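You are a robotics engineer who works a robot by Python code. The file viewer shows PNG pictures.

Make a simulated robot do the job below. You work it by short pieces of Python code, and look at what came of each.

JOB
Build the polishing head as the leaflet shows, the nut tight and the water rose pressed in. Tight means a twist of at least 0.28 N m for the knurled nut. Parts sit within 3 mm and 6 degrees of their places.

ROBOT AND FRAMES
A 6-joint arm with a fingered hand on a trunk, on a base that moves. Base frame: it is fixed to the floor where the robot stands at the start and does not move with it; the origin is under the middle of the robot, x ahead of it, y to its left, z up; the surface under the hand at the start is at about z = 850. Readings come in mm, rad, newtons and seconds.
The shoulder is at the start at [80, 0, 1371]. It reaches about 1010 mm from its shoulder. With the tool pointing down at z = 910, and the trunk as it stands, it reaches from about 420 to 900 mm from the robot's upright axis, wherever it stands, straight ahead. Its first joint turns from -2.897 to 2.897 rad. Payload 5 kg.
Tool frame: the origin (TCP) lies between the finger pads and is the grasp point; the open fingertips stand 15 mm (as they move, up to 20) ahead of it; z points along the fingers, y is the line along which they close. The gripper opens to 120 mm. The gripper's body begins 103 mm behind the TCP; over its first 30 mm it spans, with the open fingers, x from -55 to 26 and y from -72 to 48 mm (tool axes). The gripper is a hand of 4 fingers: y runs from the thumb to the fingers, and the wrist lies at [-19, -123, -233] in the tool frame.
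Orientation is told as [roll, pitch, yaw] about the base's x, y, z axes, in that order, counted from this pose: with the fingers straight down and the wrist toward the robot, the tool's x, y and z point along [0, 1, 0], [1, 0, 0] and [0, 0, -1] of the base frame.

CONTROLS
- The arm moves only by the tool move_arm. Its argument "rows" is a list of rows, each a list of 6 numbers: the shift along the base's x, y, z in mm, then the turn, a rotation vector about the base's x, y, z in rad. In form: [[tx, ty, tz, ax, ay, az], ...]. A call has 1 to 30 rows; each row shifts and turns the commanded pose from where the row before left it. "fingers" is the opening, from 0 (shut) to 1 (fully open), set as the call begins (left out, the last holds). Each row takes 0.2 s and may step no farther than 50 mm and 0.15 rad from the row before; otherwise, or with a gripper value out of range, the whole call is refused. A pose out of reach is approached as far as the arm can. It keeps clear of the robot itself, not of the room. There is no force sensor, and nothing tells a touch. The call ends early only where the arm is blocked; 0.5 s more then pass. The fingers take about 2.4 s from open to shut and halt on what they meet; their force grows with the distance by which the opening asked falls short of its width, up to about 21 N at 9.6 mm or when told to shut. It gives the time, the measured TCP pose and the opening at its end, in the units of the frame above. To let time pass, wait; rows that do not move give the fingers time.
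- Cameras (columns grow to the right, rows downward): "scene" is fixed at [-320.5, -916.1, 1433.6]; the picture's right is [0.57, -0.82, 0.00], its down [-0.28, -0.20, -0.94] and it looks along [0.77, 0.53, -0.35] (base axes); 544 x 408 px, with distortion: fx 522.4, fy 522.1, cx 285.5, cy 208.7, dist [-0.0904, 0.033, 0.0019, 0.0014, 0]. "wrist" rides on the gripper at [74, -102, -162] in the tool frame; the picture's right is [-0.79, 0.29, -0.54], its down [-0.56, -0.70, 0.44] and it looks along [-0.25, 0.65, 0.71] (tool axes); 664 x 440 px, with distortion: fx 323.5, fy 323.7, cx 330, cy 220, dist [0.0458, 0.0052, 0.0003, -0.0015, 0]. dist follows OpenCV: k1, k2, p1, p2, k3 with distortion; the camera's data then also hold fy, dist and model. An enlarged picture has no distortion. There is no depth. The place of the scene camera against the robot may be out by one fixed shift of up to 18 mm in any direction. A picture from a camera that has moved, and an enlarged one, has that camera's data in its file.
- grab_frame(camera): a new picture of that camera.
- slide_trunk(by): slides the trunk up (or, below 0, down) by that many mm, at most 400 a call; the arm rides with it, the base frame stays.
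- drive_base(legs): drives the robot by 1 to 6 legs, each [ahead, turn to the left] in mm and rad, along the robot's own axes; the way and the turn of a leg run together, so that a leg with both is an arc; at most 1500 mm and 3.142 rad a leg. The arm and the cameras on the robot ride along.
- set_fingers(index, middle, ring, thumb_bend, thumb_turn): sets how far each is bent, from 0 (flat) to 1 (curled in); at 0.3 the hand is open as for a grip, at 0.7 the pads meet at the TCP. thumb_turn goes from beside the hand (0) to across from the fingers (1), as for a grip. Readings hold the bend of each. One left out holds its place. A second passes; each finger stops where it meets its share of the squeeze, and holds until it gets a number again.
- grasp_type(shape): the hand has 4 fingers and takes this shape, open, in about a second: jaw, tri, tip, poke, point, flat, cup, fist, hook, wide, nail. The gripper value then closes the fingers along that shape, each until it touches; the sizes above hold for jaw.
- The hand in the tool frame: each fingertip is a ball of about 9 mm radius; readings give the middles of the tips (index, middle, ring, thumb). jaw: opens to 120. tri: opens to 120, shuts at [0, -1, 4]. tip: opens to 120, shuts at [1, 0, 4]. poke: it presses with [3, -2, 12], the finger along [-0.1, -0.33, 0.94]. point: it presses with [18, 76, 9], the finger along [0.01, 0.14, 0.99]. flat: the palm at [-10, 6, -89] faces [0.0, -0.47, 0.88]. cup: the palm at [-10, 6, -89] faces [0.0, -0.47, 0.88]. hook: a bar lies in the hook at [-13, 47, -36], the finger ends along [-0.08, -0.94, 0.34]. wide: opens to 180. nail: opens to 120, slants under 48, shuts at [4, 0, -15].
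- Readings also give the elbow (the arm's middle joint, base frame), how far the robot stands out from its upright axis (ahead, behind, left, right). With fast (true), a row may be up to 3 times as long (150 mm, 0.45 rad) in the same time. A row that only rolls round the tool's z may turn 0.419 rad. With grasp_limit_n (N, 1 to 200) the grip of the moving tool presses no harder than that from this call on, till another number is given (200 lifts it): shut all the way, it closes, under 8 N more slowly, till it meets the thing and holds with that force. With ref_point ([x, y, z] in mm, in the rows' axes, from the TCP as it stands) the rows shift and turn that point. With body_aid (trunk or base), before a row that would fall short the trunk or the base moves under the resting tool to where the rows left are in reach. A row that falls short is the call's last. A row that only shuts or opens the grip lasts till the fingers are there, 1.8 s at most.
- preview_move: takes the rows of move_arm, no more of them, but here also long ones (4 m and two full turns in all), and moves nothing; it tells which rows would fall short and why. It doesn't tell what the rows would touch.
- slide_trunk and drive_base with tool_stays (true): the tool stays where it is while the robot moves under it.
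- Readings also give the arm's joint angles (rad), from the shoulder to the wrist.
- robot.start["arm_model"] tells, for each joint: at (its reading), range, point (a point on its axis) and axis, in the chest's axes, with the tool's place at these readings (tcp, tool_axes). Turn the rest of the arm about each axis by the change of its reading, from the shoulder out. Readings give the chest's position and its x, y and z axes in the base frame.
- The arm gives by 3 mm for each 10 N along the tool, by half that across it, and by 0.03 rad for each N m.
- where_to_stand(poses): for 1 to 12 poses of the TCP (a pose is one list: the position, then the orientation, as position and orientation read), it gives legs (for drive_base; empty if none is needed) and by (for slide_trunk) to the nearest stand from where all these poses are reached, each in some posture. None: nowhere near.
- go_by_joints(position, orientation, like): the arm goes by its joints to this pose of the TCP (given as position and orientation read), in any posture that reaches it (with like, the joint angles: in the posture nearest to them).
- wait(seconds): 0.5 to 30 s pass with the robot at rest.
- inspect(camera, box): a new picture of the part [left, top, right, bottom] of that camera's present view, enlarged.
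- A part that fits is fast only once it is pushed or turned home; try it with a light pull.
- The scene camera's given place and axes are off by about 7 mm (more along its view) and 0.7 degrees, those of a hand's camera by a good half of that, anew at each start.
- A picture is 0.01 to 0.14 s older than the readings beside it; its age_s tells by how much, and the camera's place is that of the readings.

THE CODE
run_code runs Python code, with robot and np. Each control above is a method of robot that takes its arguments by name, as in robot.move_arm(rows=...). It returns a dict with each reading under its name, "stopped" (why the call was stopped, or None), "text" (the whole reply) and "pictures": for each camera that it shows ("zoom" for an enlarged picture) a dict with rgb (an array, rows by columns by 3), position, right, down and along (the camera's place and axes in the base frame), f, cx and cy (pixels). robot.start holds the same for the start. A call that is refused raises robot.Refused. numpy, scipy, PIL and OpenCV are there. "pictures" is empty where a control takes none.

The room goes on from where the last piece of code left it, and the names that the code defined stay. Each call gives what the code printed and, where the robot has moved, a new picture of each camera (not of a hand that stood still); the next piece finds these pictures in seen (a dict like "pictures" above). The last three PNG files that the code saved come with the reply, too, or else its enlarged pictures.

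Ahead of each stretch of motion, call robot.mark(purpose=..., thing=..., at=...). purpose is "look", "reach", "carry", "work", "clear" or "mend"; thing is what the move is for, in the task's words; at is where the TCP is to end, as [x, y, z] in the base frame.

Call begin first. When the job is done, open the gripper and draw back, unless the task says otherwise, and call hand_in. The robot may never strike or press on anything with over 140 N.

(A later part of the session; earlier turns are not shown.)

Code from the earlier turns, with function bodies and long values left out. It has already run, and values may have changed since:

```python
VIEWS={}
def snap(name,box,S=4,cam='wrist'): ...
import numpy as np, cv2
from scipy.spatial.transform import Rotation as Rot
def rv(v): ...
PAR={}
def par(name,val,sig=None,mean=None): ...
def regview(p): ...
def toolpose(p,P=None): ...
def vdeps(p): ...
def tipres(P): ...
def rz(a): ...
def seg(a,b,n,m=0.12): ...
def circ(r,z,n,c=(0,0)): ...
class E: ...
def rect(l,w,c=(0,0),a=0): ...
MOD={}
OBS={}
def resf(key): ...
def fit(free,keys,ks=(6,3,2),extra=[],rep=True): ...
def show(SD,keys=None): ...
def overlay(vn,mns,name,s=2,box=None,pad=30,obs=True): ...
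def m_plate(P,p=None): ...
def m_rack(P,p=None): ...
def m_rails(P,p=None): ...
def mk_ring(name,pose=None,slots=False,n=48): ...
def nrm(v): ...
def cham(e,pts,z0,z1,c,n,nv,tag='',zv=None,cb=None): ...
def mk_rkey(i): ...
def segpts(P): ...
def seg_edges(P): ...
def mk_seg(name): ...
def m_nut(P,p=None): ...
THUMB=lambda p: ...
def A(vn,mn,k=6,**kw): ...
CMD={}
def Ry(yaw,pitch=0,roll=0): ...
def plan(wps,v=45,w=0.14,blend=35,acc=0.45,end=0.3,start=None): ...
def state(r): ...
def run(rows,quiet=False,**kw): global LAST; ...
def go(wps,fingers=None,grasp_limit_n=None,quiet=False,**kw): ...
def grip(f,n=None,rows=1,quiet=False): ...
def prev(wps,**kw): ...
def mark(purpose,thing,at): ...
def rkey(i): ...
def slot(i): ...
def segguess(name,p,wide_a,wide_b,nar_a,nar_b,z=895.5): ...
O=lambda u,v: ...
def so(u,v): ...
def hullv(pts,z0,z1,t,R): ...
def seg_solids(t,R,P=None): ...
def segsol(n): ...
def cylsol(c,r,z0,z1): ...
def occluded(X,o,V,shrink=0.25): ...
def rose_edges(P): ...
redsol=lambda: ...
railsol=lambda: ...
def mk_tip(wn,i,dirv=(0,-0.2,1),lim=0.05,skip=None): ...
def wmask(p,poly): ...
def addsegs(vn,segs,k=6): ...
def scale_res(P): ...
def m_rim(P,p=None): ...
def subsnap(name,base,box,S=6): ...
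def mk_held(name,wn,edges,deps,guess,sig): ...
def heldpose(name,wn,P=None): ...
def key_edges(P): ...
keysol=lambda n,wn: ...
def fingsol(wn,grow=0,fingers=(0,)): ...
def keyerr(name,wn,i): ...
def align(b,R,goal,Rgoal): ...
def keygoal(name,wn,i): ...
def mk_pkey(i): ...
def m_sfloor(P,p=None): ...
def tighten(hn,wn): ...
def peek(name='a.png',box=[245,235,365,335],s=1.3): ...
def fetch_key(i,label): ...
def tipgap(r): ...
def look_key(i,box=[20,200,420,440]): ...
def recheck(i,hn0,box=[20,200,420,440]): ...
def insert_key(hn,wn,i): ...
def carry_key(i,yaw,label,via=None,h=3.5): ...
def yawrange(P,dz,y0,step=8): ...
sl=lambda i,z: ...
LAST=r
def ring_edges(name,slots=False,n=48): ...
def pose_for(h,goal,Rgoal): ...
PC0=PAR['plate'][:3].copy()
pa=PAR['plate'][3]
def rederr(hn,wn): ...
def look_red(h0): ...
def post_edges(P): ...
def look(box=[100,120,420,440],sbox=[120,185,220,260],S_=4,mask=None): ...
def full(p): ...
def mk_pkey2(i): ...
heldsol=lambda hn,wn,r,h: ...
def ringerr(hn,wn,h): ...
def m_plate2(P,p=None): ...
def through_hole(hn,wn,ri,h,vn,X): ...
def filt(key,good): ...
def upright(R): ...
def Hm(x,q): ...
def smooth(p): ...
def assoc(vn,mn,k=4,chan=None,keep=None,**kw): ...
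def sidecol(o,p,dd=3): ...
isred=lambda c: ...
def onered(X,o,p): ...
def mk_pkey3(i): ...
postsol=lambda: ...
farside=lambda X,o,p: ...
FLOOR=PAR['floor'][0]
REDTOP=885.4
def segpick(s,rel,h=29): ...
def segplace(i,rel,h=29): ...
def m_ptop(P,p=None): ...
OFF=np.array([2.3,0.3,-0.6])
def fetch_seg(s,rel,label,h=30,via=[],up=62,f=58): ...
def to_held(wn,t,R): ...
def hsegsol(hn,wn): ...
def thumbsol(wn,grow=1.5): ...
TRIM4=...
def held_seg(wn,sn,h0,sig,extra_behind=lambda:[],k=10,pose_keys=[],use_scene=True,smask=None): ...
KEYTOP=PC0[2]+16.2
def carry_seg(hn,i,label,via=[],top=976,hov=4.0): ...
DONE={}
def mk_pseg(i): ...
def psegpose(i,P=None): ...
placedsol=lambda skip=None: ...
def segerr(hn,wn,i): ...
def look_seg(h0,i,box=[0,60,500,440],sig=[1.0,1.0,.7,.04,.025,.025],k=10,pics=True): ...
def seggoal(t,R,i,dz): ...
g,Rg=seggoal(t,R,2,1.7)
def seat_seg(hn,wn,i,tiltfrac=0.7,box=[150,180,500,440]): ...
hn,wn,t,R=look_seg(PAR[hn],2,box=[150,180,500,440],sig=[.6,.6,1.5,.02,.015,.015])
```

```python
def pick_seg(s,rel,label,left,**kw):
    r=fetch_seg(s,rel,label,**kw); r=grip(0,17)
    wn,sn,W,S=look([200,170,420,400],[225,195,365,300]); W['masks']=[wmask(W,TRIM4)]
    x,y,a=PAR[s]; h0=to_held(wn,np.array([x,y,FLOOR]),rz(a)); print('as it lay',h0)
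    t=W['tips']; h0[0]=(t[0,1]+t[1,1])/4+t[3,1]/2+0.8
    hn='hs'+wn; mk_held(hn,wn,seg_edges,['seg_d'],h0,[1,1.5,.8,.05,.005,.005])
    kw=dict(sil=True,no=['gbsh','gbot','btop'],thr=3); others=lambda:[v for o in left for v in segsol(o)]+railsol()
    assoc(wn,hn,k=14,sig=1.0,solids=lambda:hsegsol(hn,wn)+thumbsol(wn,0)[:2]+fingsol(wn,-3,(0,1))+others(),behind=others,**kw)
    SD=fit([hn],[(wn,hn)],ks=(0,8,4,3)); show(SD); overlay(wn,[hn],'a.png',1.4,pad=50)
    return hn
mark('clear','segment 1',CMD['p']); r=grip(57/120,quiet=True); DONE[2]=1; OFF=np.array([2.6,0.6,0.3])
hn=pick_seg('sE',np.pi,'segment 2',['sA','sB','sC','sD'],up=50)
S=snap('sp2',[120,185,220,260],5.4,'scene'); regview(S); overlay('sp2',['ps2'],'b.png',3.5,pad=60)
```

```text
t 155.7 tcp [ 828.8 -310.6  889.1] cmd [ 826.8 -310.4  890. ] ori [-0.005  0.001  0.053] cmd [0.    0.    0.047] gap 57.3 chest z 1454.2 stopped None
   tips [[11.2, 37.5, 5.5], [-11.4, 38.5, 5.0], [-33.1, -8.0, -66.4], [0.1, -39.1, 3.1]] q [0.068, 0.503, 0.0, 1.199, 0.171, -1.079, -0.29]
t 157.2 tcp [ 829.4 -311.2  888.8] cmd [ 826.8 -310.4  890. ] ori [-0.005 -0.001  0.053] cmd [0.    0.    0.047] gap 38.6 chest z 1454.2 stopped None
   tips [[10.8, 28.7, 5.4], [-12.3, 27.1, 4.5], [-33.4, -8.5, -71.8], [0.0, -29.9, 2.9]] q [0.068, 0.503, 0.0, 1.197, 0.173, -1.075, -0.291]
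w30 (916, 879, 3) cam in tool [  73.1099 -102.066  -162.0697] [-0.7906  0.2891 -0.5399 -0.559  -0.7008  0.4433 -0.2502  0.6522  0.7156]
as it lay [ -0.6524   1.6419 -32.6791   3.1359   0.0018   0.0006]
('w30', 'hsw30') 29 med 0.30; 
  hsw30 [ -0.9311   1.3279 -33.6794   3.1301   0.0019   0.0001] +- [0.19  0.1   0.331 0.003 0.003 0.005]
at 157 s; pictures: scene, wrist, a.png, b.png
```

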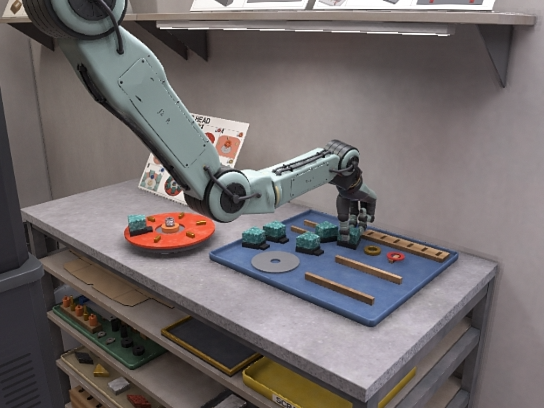

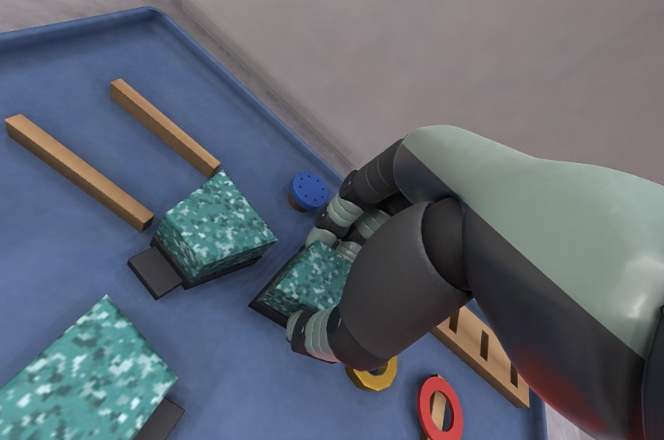

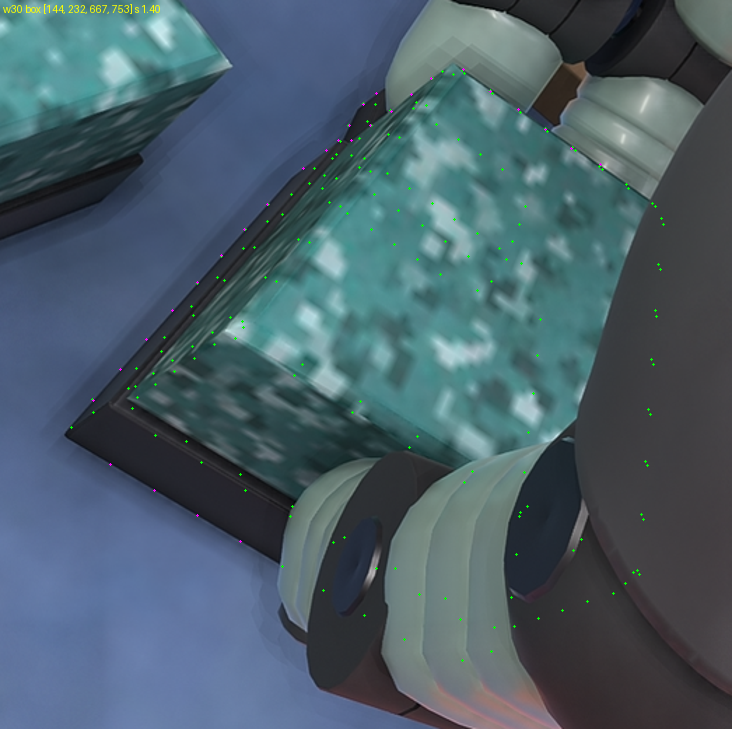

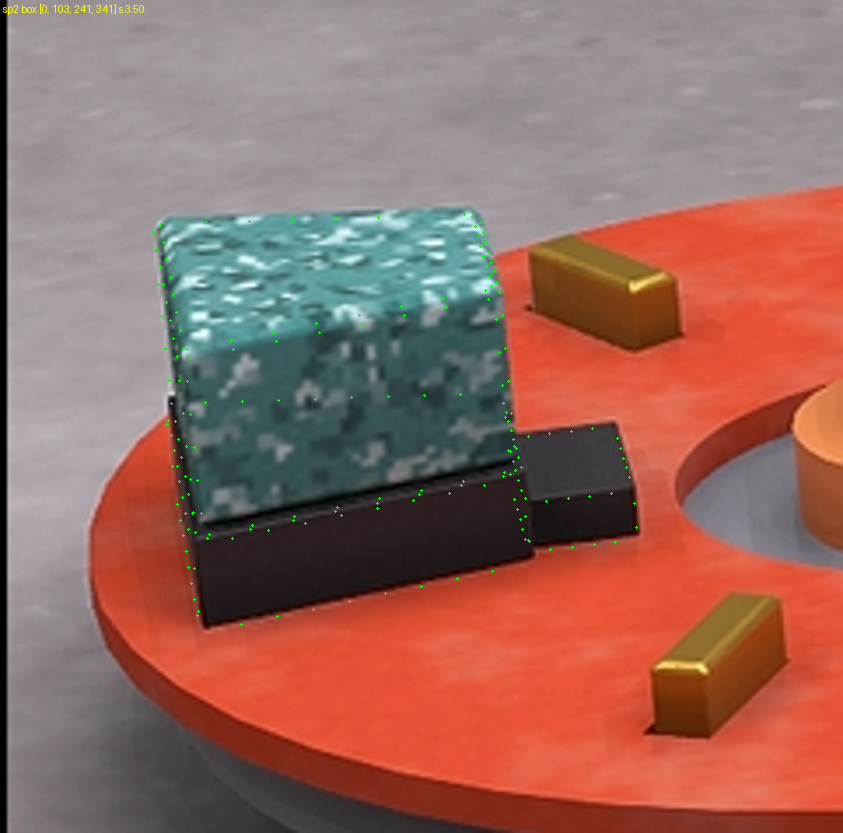

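```python
PAR[hn][2]=-33.2
r=carry_seg(hn,4,'segment 2',top=972,hov=3.0)
hn,wn,t,R=look_seg(PAR[hn],4,box=[130,70,420,400],sig=[1,1,.5,.03,.012,.012])
```

```text
t 161.6 tcp [568.7  18.  932.9] cmd [567.3  19.  931.6] ori [ 0.001 -0.003  1.499] cmd [-0.002 -0.     1.495] gap 38.4 chest z 1454.2 stopped None
   tips [[11.2, 27.0, 5.7], [-12.3, 27.1, 4.5], [-32.9, -4.9, -77.7], [0.0, -29.9, 2.9]] q [-0.394, 0.202, 0.0, 1.778, 0.614, -1.71, -1.066]
w31 (1315, 1155, 3) cam in tool [  73.31   -100.4275 -160.0288] [-0.7887  0.2891 -0.5426 -0.5607 -0.7004  0.4418 -0.2524  0.6526  0.7144]
('w31', 'red2') 62 med 0.36; ('w31', 'pk1') 13 med 0.29; ('w31', 'pk3') 13 med 0.31; ('w31', 'hsw31') 29 med 0.47; ('s31', 'hsw31') 16 med 0.41; 
  hsw31 [ -1.399    1.1987 -33.1676   3.1347   0.0088  -0.0055] +- [0.139 0.08  0.199 0.003 0.004 0.007]
  v_w31 [ 0.2125  0.6502 -0.3802 -0.0003 -0.0001 -0.0001] +- [0.047 0.058 0.106 0.    0.    0.   ]
segment bottom in key axes [ 0.5955 -0.5358  2.6691] angles deg [-0.5529  0.4699  0.4969] actual-cmd [ 1.9969  0.4373 -0.063 ]
at 162 s; pictures: scene, wrist, a.png, b.png, c.png
```

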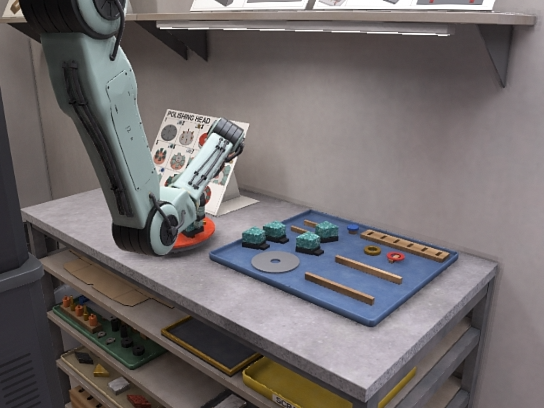

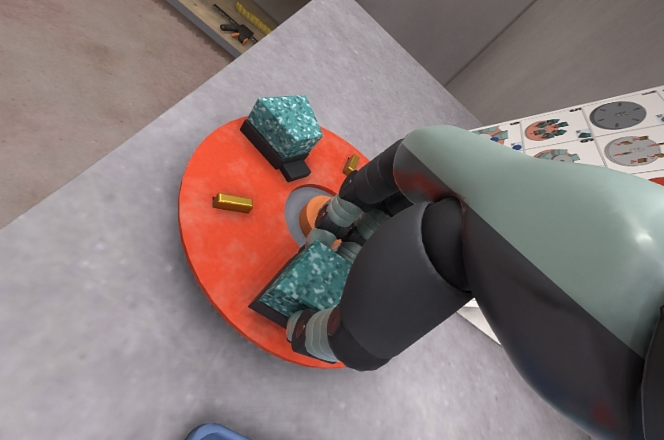

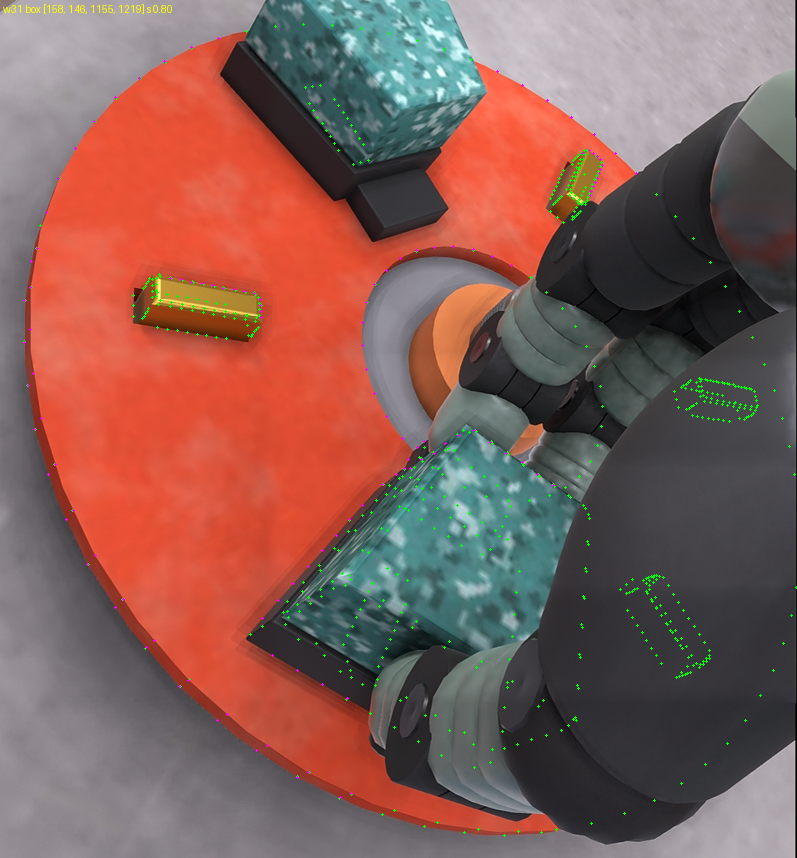

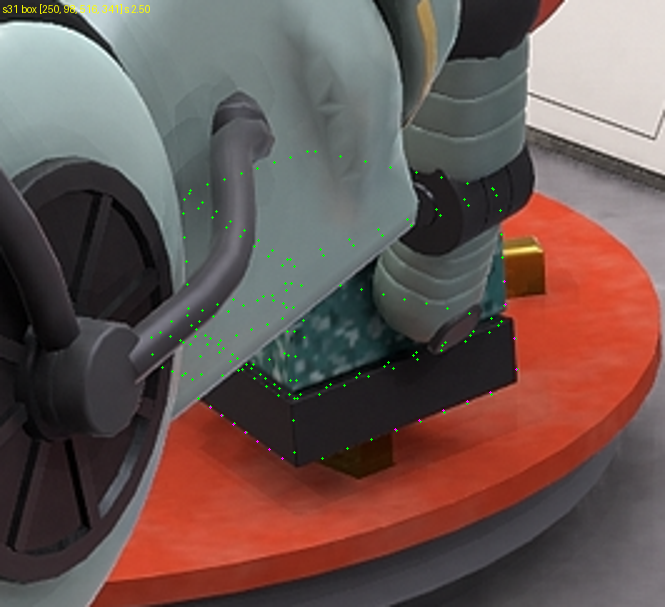

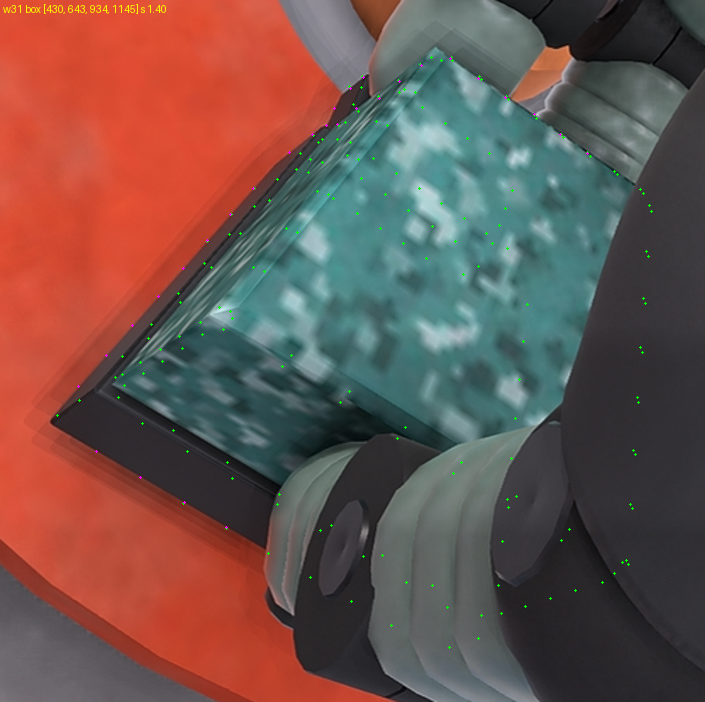

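```python
r=seat_seg(hn,wn,4)
hn,wn,t,R=look_seg(PAR[hn],4,box=[130,70,420,400],sig=[.6,.6,1.5,.02,.012,.012],pics=False)
overlay('s'+wn[1:],[hn],'b.png',2.5,pad=60)
```

```text
t 162.9 tcp [569.9  20.1 919. ] cmd [567.8  20.  918.5] ori [-0.008  0.002  1.498] cmd [-0.007  0.005  1.486] gap 38.4 chest z 1454.3 stopped None
   tips [[11.2, 27.0, 5.7], [-12.3, 27.1, 4.5], [-32.9, -4.9, -77.7], [0.0, -29.9, 2.9]] q [-0.401, 0.195, 0.0, 1.752, 0.604, -1.677, -1.086]
w32 (1315, 1155, 3) cam in tool [  72.6045 -102.0664 -161.6822] [-0.7895  0.288  -0.542  -0.5598 -0.7001  0.4433 -0.2518  0.6534  0.7139]
('w32', 'red2') 61 med 0.40; ('w32', 'pk1') 16 med 0.48; ('w32', 'pk3') 13 med 0.68; ('w32', 'hsw32') 30 med 0.46; ('s32', 'hsw32') 22 med 0.20; 
  hsw32 [ -1.4142   1.3741 -32.8572   3.1319   0.0161  -0.0064] +- [0.133 0.076 0.178 0.003 0.004 0.005]
  v_w32 [-0.3633  0.4495  0.0988 -0.0005  0.0001  0.0001] +- [0.044 0.057 0.104 0.    0.    0.   ]
segment bottom in key axes [-0.4666  0.2872 -9.5999] angles deg [-0.5342  0.2961  0.2613] actual-cmd [2.405  0.6181 0.4396]
at 163 s; pictures: scene, wrist, b.png
```

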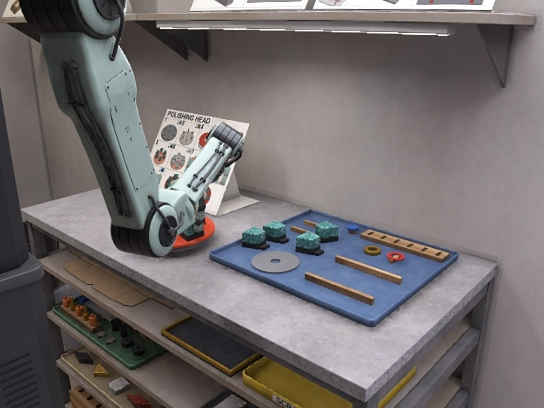

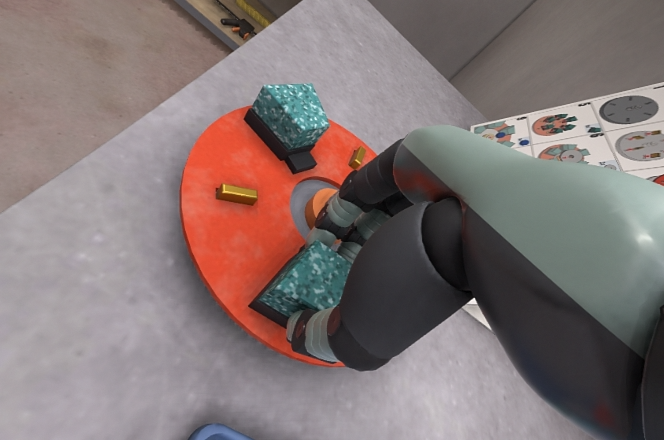

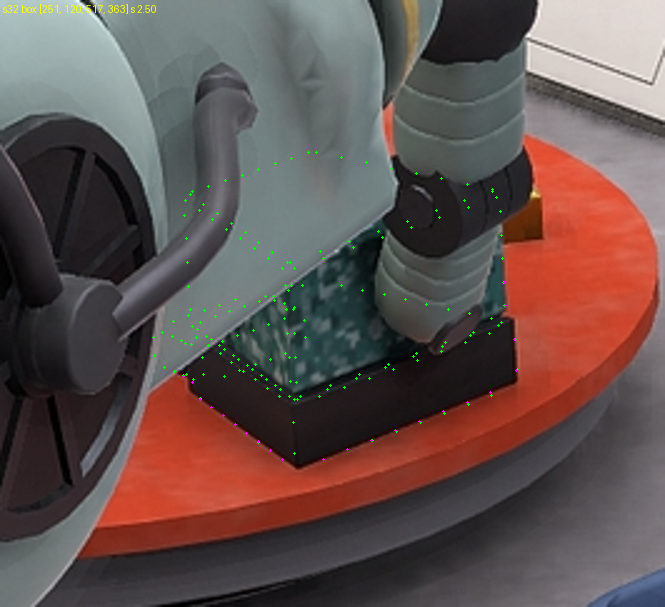

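```python
def seat_seg(hn,wn,i):
    h=PAR[hn]; keepv=h.copy(); h[4:]*=0.6; t,R=heldpose(hn,wn); PAR[hn][:]=keepv
    q=PAR['pk%d'%i]; a=pa+i*np.pi/3; goal=np.array([*slot(i)[:2],KEYTOP])+rz(a)@[0.6*q[0],0.6*q[1],0]
    g,Rg=align(t,R,goal,rz(a)); h0=CMD['p'][2]-g[2]; mark('carry','segment',g+[0,0,-10.8])
    return go([(g+[0,0,min(h0-0.3,1.5)],Rg),g+[0,0,-10.8]],v=3.5,blend=0.5,acc=0.35,end=0.45,w=0.012)
mark('clear','segment 2',CMD['p']); r=grip(56/120,quiet=True); DONE[4]=1; OFF=np.array([2.3,0.4,0.0])
hn=pick_seg('sD',0,'segment 3',['sA','sB','sC'],up=50)
assert abs(PAR[hn][3])<0.06 and 52<tipgap(LAST)<62
r=carry_seg(hn,5,'segment 3',top=972,hov=3.0)
hn,wn,t,R=look_seg(PAR[hn],5,box=[0,190,440,440],sig=[1,1,.5,.03,.012,.012])
```

```text
t 168.7 tcp [ 817.6 -239.7  889.6] cmd [ 817.6 -239.1  890.3] ori [-0.002  0.001 -0.335] cmd [ 0.     0.    -0.346] gap 57.2 chest z 1454.2 stopped None
   tips [[11.6, 37.8, 4.7], [-11.0, 37.5, 5.6], [-33.0, -8.7, -65.2], [-0.2, -38.5, 3.1]] q [-0.143, 0.438, 0.0, 1.304, -0.229, -1.136, 0.374]
t 170.2 tcp [ 817.8 -239.9  889.7] cmd [ 817.6 -239.1  890.3] ori [-0.002  0.001 -0.335] cmd [ 0.     0.    -0.346] gap 37.3 chest z 1454.2 stopped None
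   tips [[11.6, 26.4, 4.8], [-10.8, 27.7, 5.9], [-32.7, -8.5, -71.2], [0.1, -29.7, 2.7]] q [-0.143, 0.438, 0.0, 1.306, -0.229, -1.136, 0.374]
w33 (916, 879, 3) cam in tool [  75.8679 -102.4988 -161.0496] [-0.7883  0.2855 -0.5451 -0.56   -0.7     0.4432 -0.2551  0.6546  0.7117]
as it lay [  0.7749   1.2827 -33.4635  -0.0089   0.004    0.0026]
('w33', 'hsw33') 31 med 0.26; 
  hsw33 [ -1.0715   1.4099 -33.6978   0.0009  -0.0014   0.0017] +- [0.13  0.085 0.268 0.003 0.004 0.005]
t 173.9 tcp [645.7  52.1 932.8] cmd [643.4  52.5 932.4] ori [ 0.     0.002 -0.607] cmd [ 0.001 -0.002 -0.612] gap 37.0 chest z 1454.2 stopped None
   tips [[11.6, 26.4, 4.8], [-11.0, 26.6, 4.7], [-32.8, -4.8, -78.1], [-0.1, -30.3, 4.0]] q [-0.836, 0.344, 0.0, 1.578, -0.623, -1.696, 1.152]
w34 (995, 1730, 3) cam in tool [  74.0202 -102.0095 -161.3963] [-0.7888  0.2891 -0.5424 -0.5611 -0.699   0.4434 -0.251   0.6541  0.7136]
('w34', 'red2') 33 med 0.43; ('w34', 'pk0') 18 med 0.32; ('w34', 'hsw34') 30 med 0.24; ('s34', 'hsw34') 11 med 0.26; 
  hsw34 [ -1.5888   2.1528 -33.7229  -0.0042  -0.0002   0.0053] +- [0.089 0.069 0.143 0.003 0.004 0.004]
  v_w34 [ 0.7339  0.0268 -0.5041  0.0001 -0.0001 -0.0004] +- [0.056 0.043 0.121 0.    0.    0.   ]
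segment bottom in key axes [0.6948 0.638  2.6278] angles deg [0.0411 0.3195 0.0391] actual-cmd [ 3.3127 -0.4059 -0.3493]
at 174 s; pictures: scene, wrist, a.png, b.png, c.png
```

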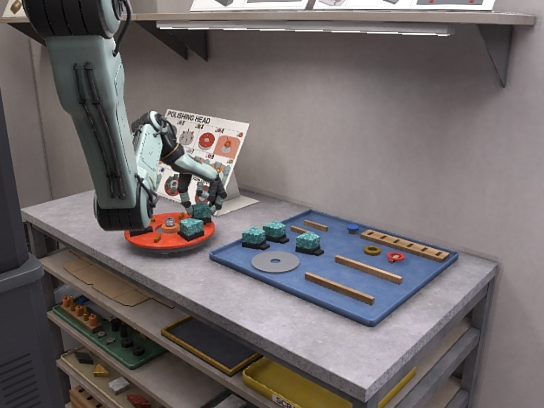

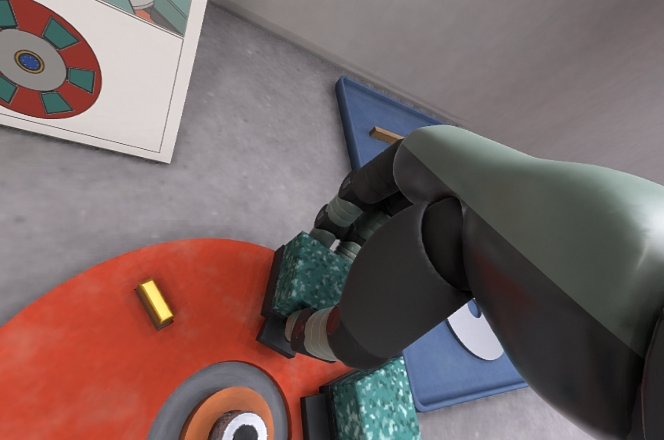

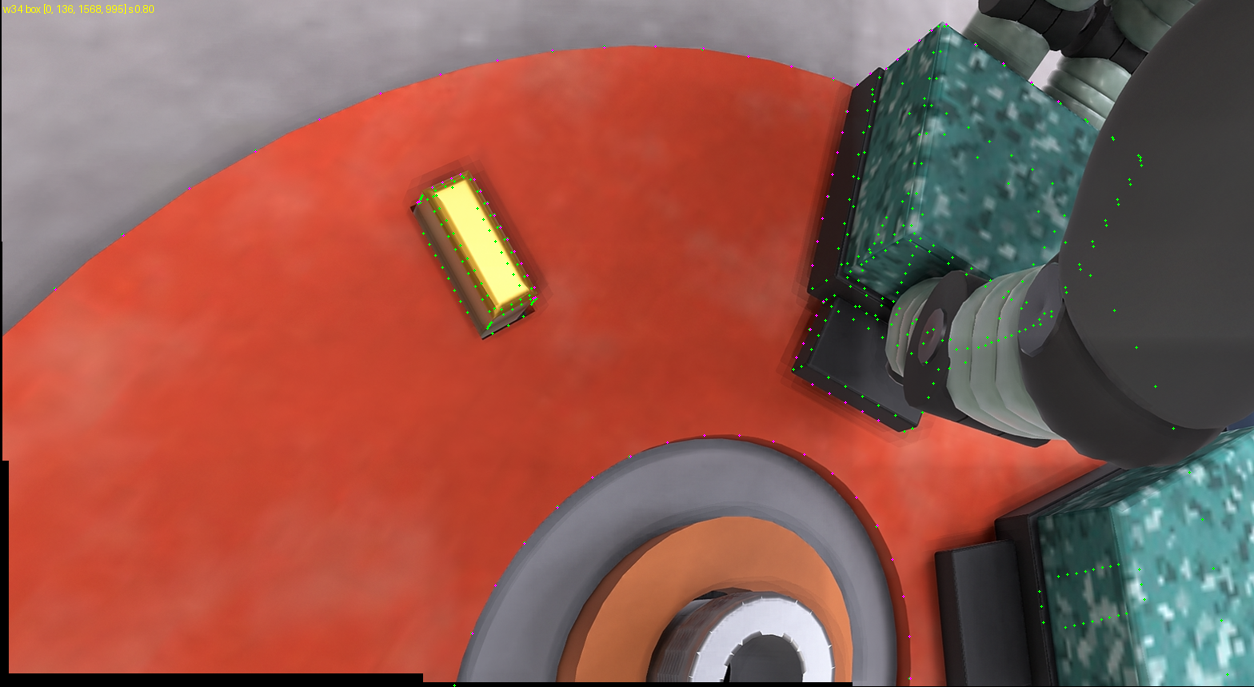

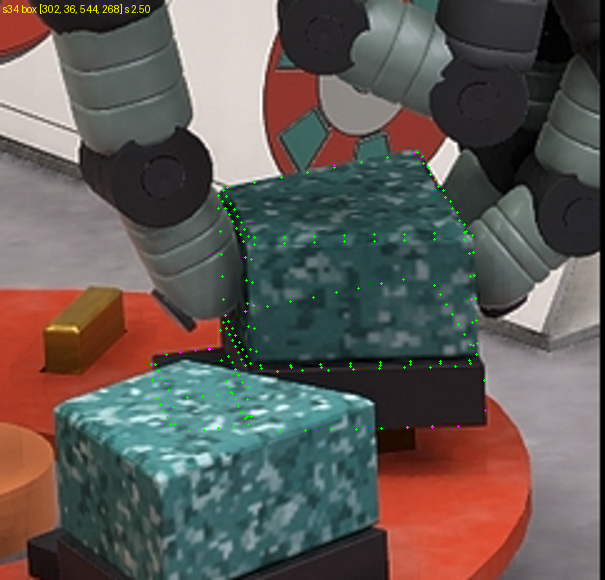

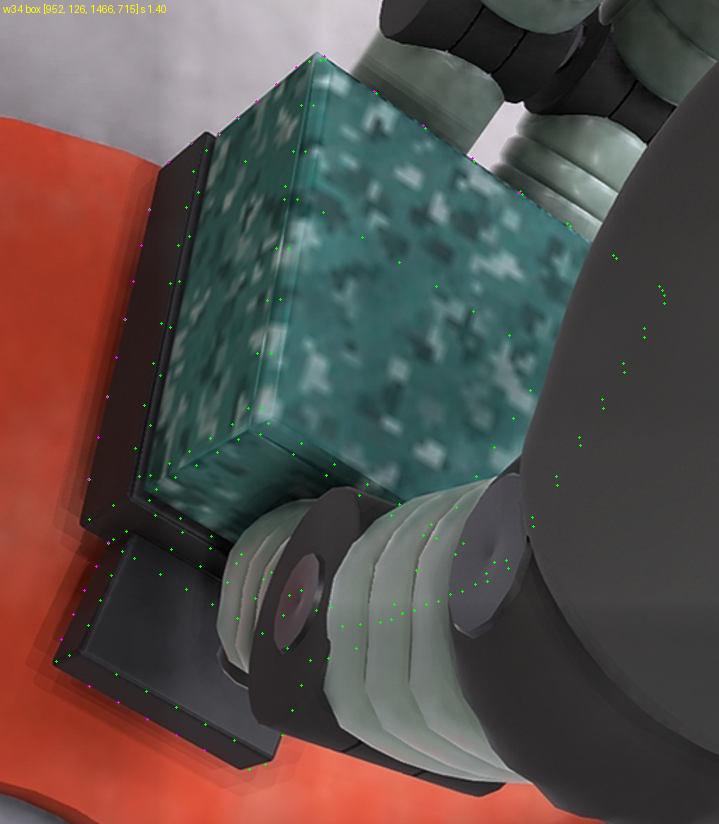

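```python
r=seat_seg(hn,wn,5)
hn,wn,t,R=look_seg(PAR[hn],5,box=[0,190,440,440],sig=[.6,.6,1.5,.02,.012,.012],pics=False)
overlay('s'+wn[1:],[hn],'b.png',2.5,pad=60)
```

```text
t 175.3 tcp [644.3  52.5 918.4] cmd [642.4  52.5 919. ] ori [-0.002 -0.005 -0.607] cmd [ 0.001 -0.005 -0.612] gap 37.0 chest z 1454.3 stopped None
   tips [[11.6, 26.4, 4.8], [-11.0, 26.6, 4.7], [-32.8, -4.8, -78.1], [0.8, -30.2, 3.4]] q [-0.843, 0.333, 0.0, 1.555, -0.632, -1.672, 1.175]
w35 (995, 1730, 3) cam in tool [  73.7448 -101.1526 -162.8556] [-0.7885  0.2895 -0.5427 -0.5617 -0.6984  0.4435 -0.2506  0.6545  0.7133]
('w35', 'red2') 34 med 0.50; ('w35', 'pk0') 14 med 0.60; ('w35', 'hsw35') 31 med 0.18; ('s35', 'hsw35') 7 med 0.07; 
  hsw35 [ -1.6571   1.9973 -33.61    -0.0056  -0.0073   0.0055] +- [0.108 0.078 0.154 0.003 0.004 0.006]
  v_w35 [-0.1231 -0.0048  0.6123  0.0002 -0.0001 -0.0005] +- [0.056 0.043 0.119 0.    0.    0.   ]
segment bottom in key axes [-0.7044 -0.692  -9.8003] angles deg [-0.489  -0.0871 -0.0074] actual-cmd [ 2.3199 -0.3307  0.555 ]
at 175 s; pictures: scene, wrist, b.png
```

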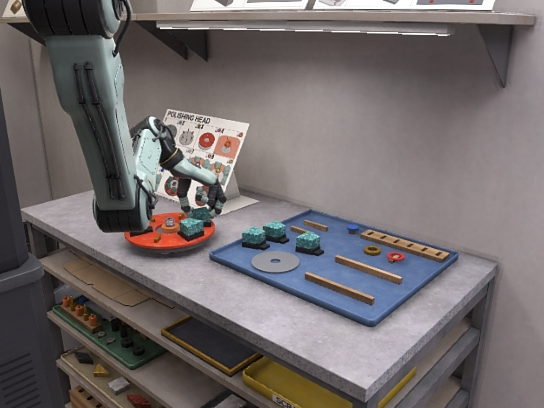

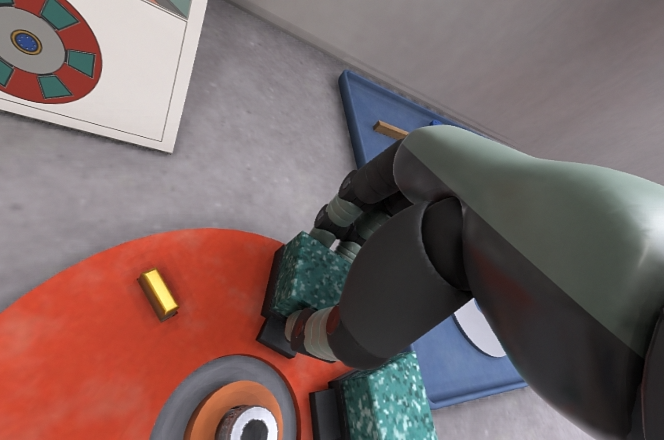

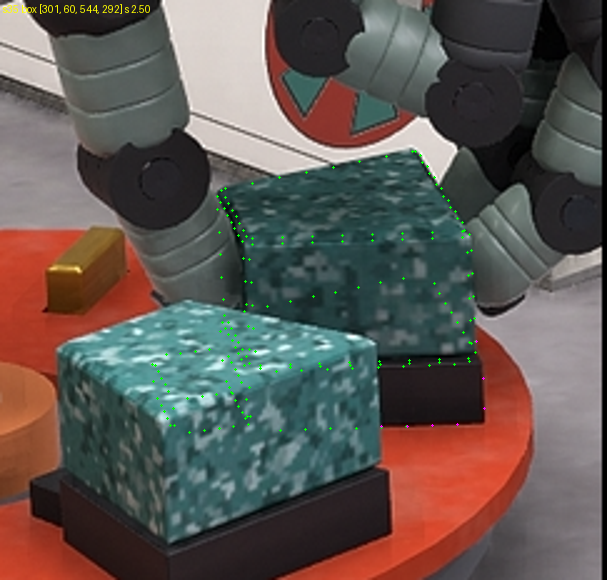

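```python
import inspect as _i
for s,rel in [('sC',np.pi),('sC',0),('sB',0),('sB',np.pi),('sA',0)]:
    g,Rg,yw=segpick(s,rel,30); print(s,rel,g,np.degrees(yw))
g,Rg,yw=segpick('sC',np.pi,30); g=g-Rg@[0,-0.8,0]-OFF; p0=CMD['p'].copy()
for up in (50,56,62):
    rows=plan([p0+[0,0,up],(g+[0,0,55],Rg),g],end=0.14,blend=28)
    print(up,len(rows),robot.preview_move(rows=rows[:30])['text'])
print(LAST['text'])
```

```text
sC 3.141592653589793 [ 731.949  -242.9964  890.3131] -93.87667766749215
sC 0 [ 731.949  -242.9964  890.3131] 86.12332233250785
sB 0 [ 741.7101 -128.3557  890.3131] 84.53281131988129
sB 3.141592653589793 [ 741.7101 -128.3557  890.3131] -95.46718868011871
sA 0 [ 675.6043 -110.3507  890.3131] 91.64884476808946
50 13 every row is in reach
fingertips at the last pose, as now bent (base frame): [[742.0, -272.0, 886.0], [719.0, -271.0, 886.0], [699.0, -238.0, 969.0], [735.0, -215.0, 887.0]]
56 14 every row is in reach
fingertips at the last pose, as now bent (base frame): [[742.0, -272.0, 886.0], [719.0, -270.0, 886.0], [699.0, -237.0, 969.0], [735.0, -214.0, 887.0]]
62 14 every row is in reach
fingertips at the last pose, as now bent (base frame): [[742.0, -272.0, 886.0], [719.0, -271.0, 886.0], [699.0, -238.0, 969.0], [734.0, -215.0, 887.0]]
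time: 175.3
position: [644.3, 52.5, 918.4]
orientation: [-0.002, -0.005, -0.607]
finger_gap: 37.0
shape: tri
bend: [0.58, 0.58, 1.0, 0.57, 1.0]
fingertips: [[11.6, 26.4, 4.8], [-11.0, 26.6, 4.7], [-32.8, -4.8, -78.1], [0.8, -30.2, 3.4]]
joint angles: [-0.843, 0.333, 0.0, 1.555, -0.632, -1.672, 1.175]
elbow: [275.1, -109.0, 1083.0]
joints allow a turn about the tool's z of: [0.698, -3.84]
trunk travel left (down, up): [-735.0, 105.0]
robot x, y, heading: [69.3, -210.2, -0.138]
stands out: [600.0, 296.0, 477.0, 338.0]
chest position: [68.3, -209.0, 1454.3]
chest axes: [[0.9907, -0.1358, -0.0001], [0.1358, 0.9907, -0.0001], [0.0001, 0.0001, 1.0]]
at 175 s; pictures: scene, wrist
```

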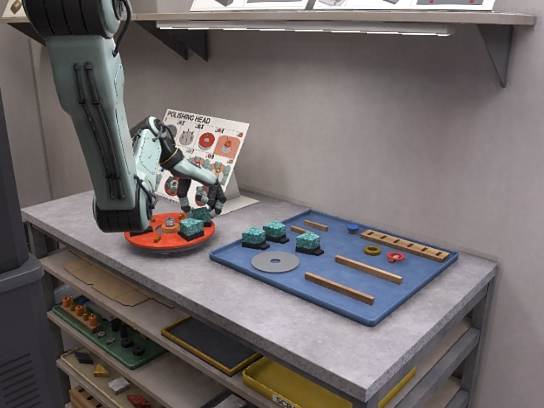

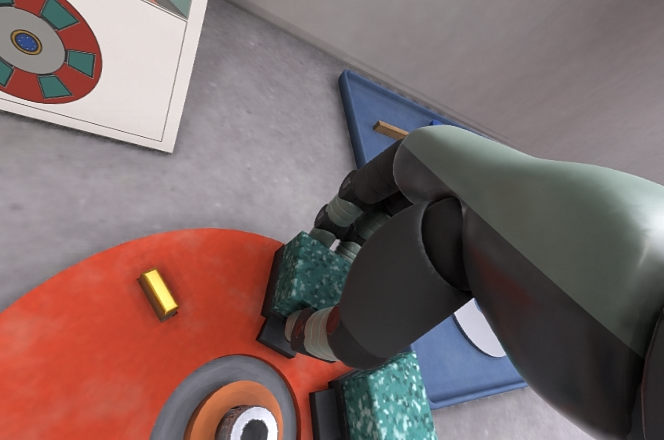

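```python
mark('clear','segment 3',CMD['p']); r=grip(56/120); DONE[5]=1
hn=pick_seg('sC',np.pi,'segment 4',['sA','sB'],up=56); print(tipgap(LAST))
```

```text
t 176.8 tcp [643.9  52.5 918.1] cmd [642.4  52.5 919. ] ori [-0.002 -0.005 -0.607] cmd [ 0.001 -0.005 -0.612] gap 55.6 chest z 1454.2 stopped None
   tips [[11.2, 37.1, 4.9], [-10.7, 36.3, 5.5], [-32.2, -7.8, -66.5], [1.7, -38.1, 4.2]] q [-0.843, 0.333, 0.0, 1.552, -0.632, -1.669, 1.176]
t 180.0 tcp [ 731.3 -243.3  891. ] cmd [ 729.6 -244.2  890.3] ori [-0.003  0.    -1.63 ] cmd [ 0.    -0.    -1.638] gap 56.9 chest z 1454.2 stopped None
   tips [[11.1, 38.0, 4.9], [-10.4, 38.1, 4.9], [-32.2, -7.8, -66.5], [-0.2, -39.3, 4.3]] q [-0.309, 0.532, 0.0, 1.152, -0.646, -1.801, 1.688]
t 181.7 tcp [ 731.2 -243.2  890.8] cmd [ 729.6 -244.2  890.3] ori [-0.004  0.    -1.628] cmd [ 0.    -0.    -1.638] gap 38.5 chest z 1454.2 stopped None
   tips [[10.5, 26.4, 3.9], [-11.0, 26.7, 5.1], [-32.9, -7.5, -73.1], [0.4, -31.6, 3.4]] q [-0.309, 0.531, 0.0, 1.152, -0.646, -1.801, 1.688]
w36 (916, 879, 3) cam in tool [  73.716  -100.7163 -161.9962] [-0.7918  0.2864 -0.5394 -0.5565 -0.7023  0.4439 -0.2517  0.6517  0.7155]
as it lay [ -0.7712   0.7199 -34.6383   3.1342   0.0001  -0.    ]
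('w36', 'hsw36') 26 med 0.34; 
  hsw36 [ -1.349    0.5035 -34.8554   3.1188  -0.0008   0.0009] +- [0.187 0.103 0.322 0.003 0.003 0.005]
58.0
at 182 s; pictures: scene, wrist, a.png
```

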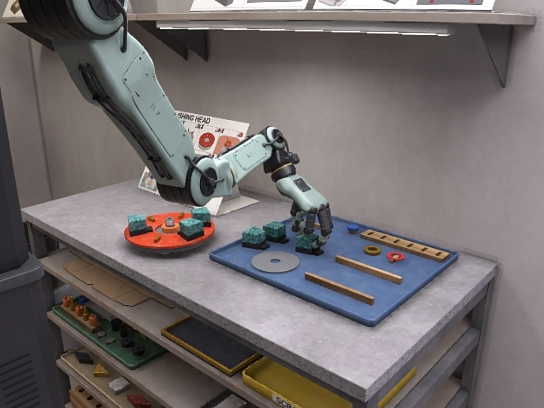

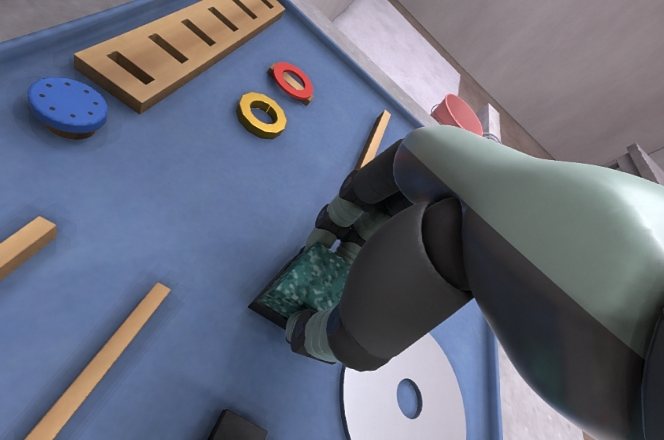

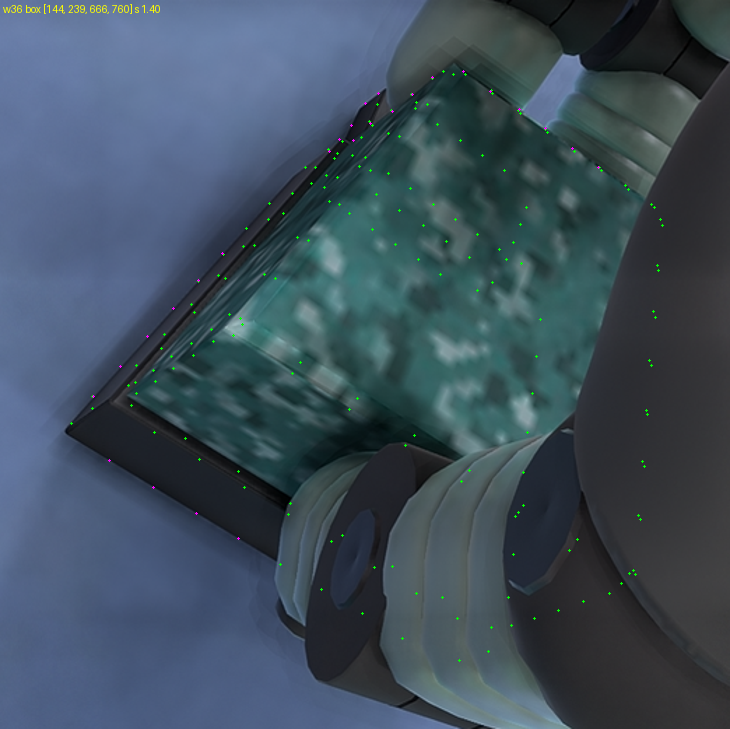

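```python
wa,_,Wa,_=look([10,55,130,160]); Wa['masks']=[wmask(Wa,TRIM4)]; overlay(wa,['rose'],'a.png',1.3,pad=150)
wb,_,Wb,_=look([220,45,330,150]); Wb['masks']=[wmask(Wb,TRIM4)]; overlay(wb,['nut','washer'],'b.png',1.3,pad=100)
i=3
g,Rg=pose_for(PAR[hn],np.array([*slot(i)[:2],KEYTOP+3]),rz(pa+i*np.pi/3)); g=g-OFF; p0=CMD['p'].copy()
for top in (972,):
    rows=plan([np.r_[p0[:2],top],(np.r_[g[:2],top],Rg),g],acc=0.22,end=0.1,blend=24,v=42,w=0.13)
    print(top,len(rows),robot.preview_move(rows=rows[:30])['text'])
```

```text
w37 (441, 664, 3) cam in tool [  73.716  -100.7163 -161.9962] [-0.7918  0.2864 -0.5394 -0.5565 -0.7023  0.4439 -0.2517  0.6517  0.7155]
w38 (441, 664, 3) cam in tool [  73.716  -100.7163 -161.9962] [-0.7918  0.2864 -0.5394 -0.5565 -0.7023  0.4439 -0.2517  0.6517  0.7155]
972 25 every row is in reach
fingertips at the last pose, as now bent (base frame): [[520.0, 89.0, 930.0], [529.0, 70.0, 929.0], [508.0, 34.0, 1007.0], [473.0, 53.0, 931.0]]
at 182 s; pictures: scene, wrist, a.png, b.png
```

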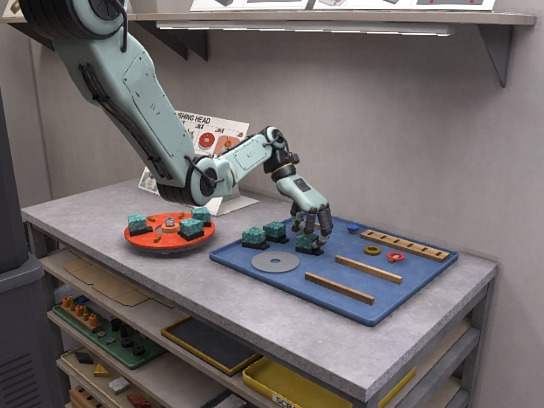

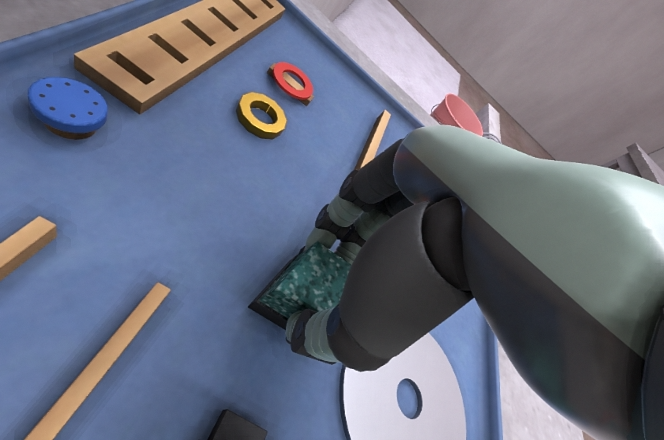

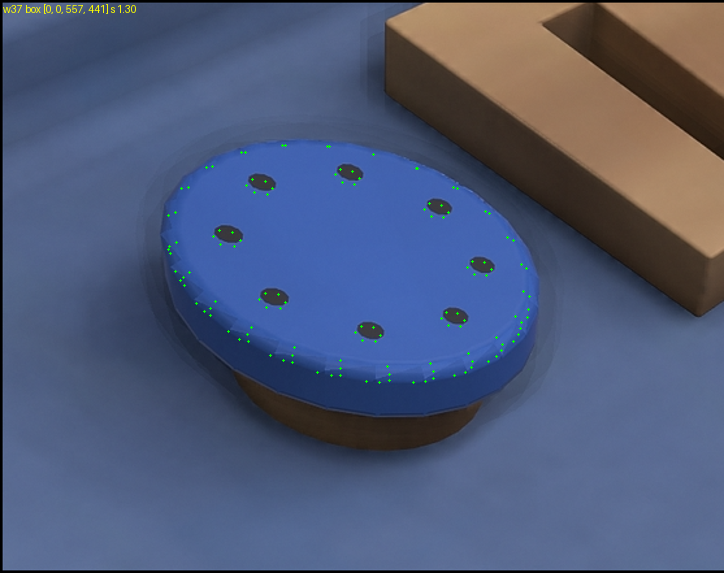

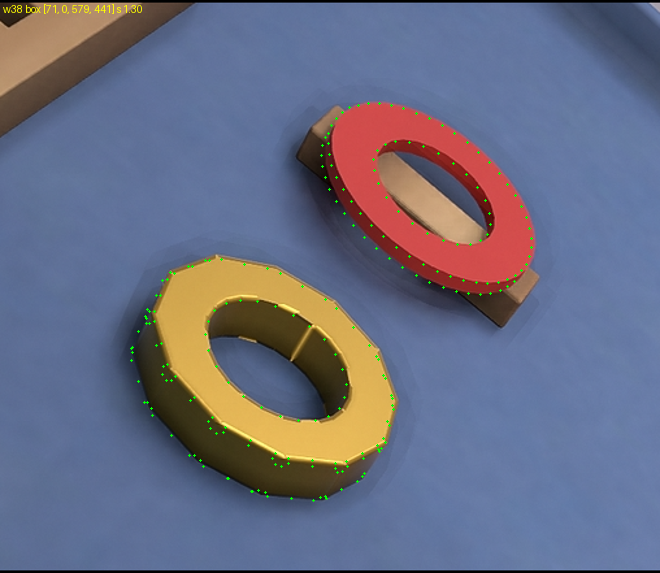

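```python
r=carry_seg(hn,3,'segment 4',top=972,hov=3.0); print(tipgap(LAST))
hn,wn,t,R=look_seg(PAR[hn],3,box=[130,70,420,400],sig=[1,1,.5,.03,.012,.012])
```

```text
t 187.1 tcp [500.7  66.3 934.4] cmd [498.   67.3 933.6] ori [-0.004  0.002  0.461] cmd [ 0.001 -0.001  0.459] gap 37.9 chest z 1454.2 stopped None
   tips [[10.5, 26.4, 3.9], [-11.0, 26.7, 5.1], [-33.5, -4.9, -77.5], [-0.9, -29.9, 3.6]] q [-0.843, -0.063, 0.0, 2.11, -0.148, -1.421, 0.216]
56.3
w39 (1315, 1155, 3) cam in tool [  73.0107 -102.0798 -161.2895] [-0.7883  0.2916 -0.5417 -0.5616 -0.7007  0.44   -0.2513  0.6511  0.7162]
('w39', 'red2') 73 med 0.30; ('w39', 'pk0') 11 med 0.43; ('w39', 'pk1') 4 med 0.15; ('w39', 'hsw39') 29 med 0.34; ('s39', 'hsw39') 18 med 0.20; 
  hsw39 [ -1.5993   0.283  -34.4551   3.1365  -0.0022  -0.0016] +- [0.103 0.058 0.132 0.002 0.003 0.004]
  v_w39 [ 0.7139  1.1085  0.011   0.      0.0002 -0.    ] +- [0.048 0.059 0.106 0.    0.    0.   ]
segment bottom in key axes [-0.2908  1.4917  3.7724] angles deg [ 0.3484 -0.1794  1.2154] actual-cmd [ 3.4224 -0.2868  0.3641]
at 187 s; pictures: scene, wrist, a.png, b.png, c.png
```

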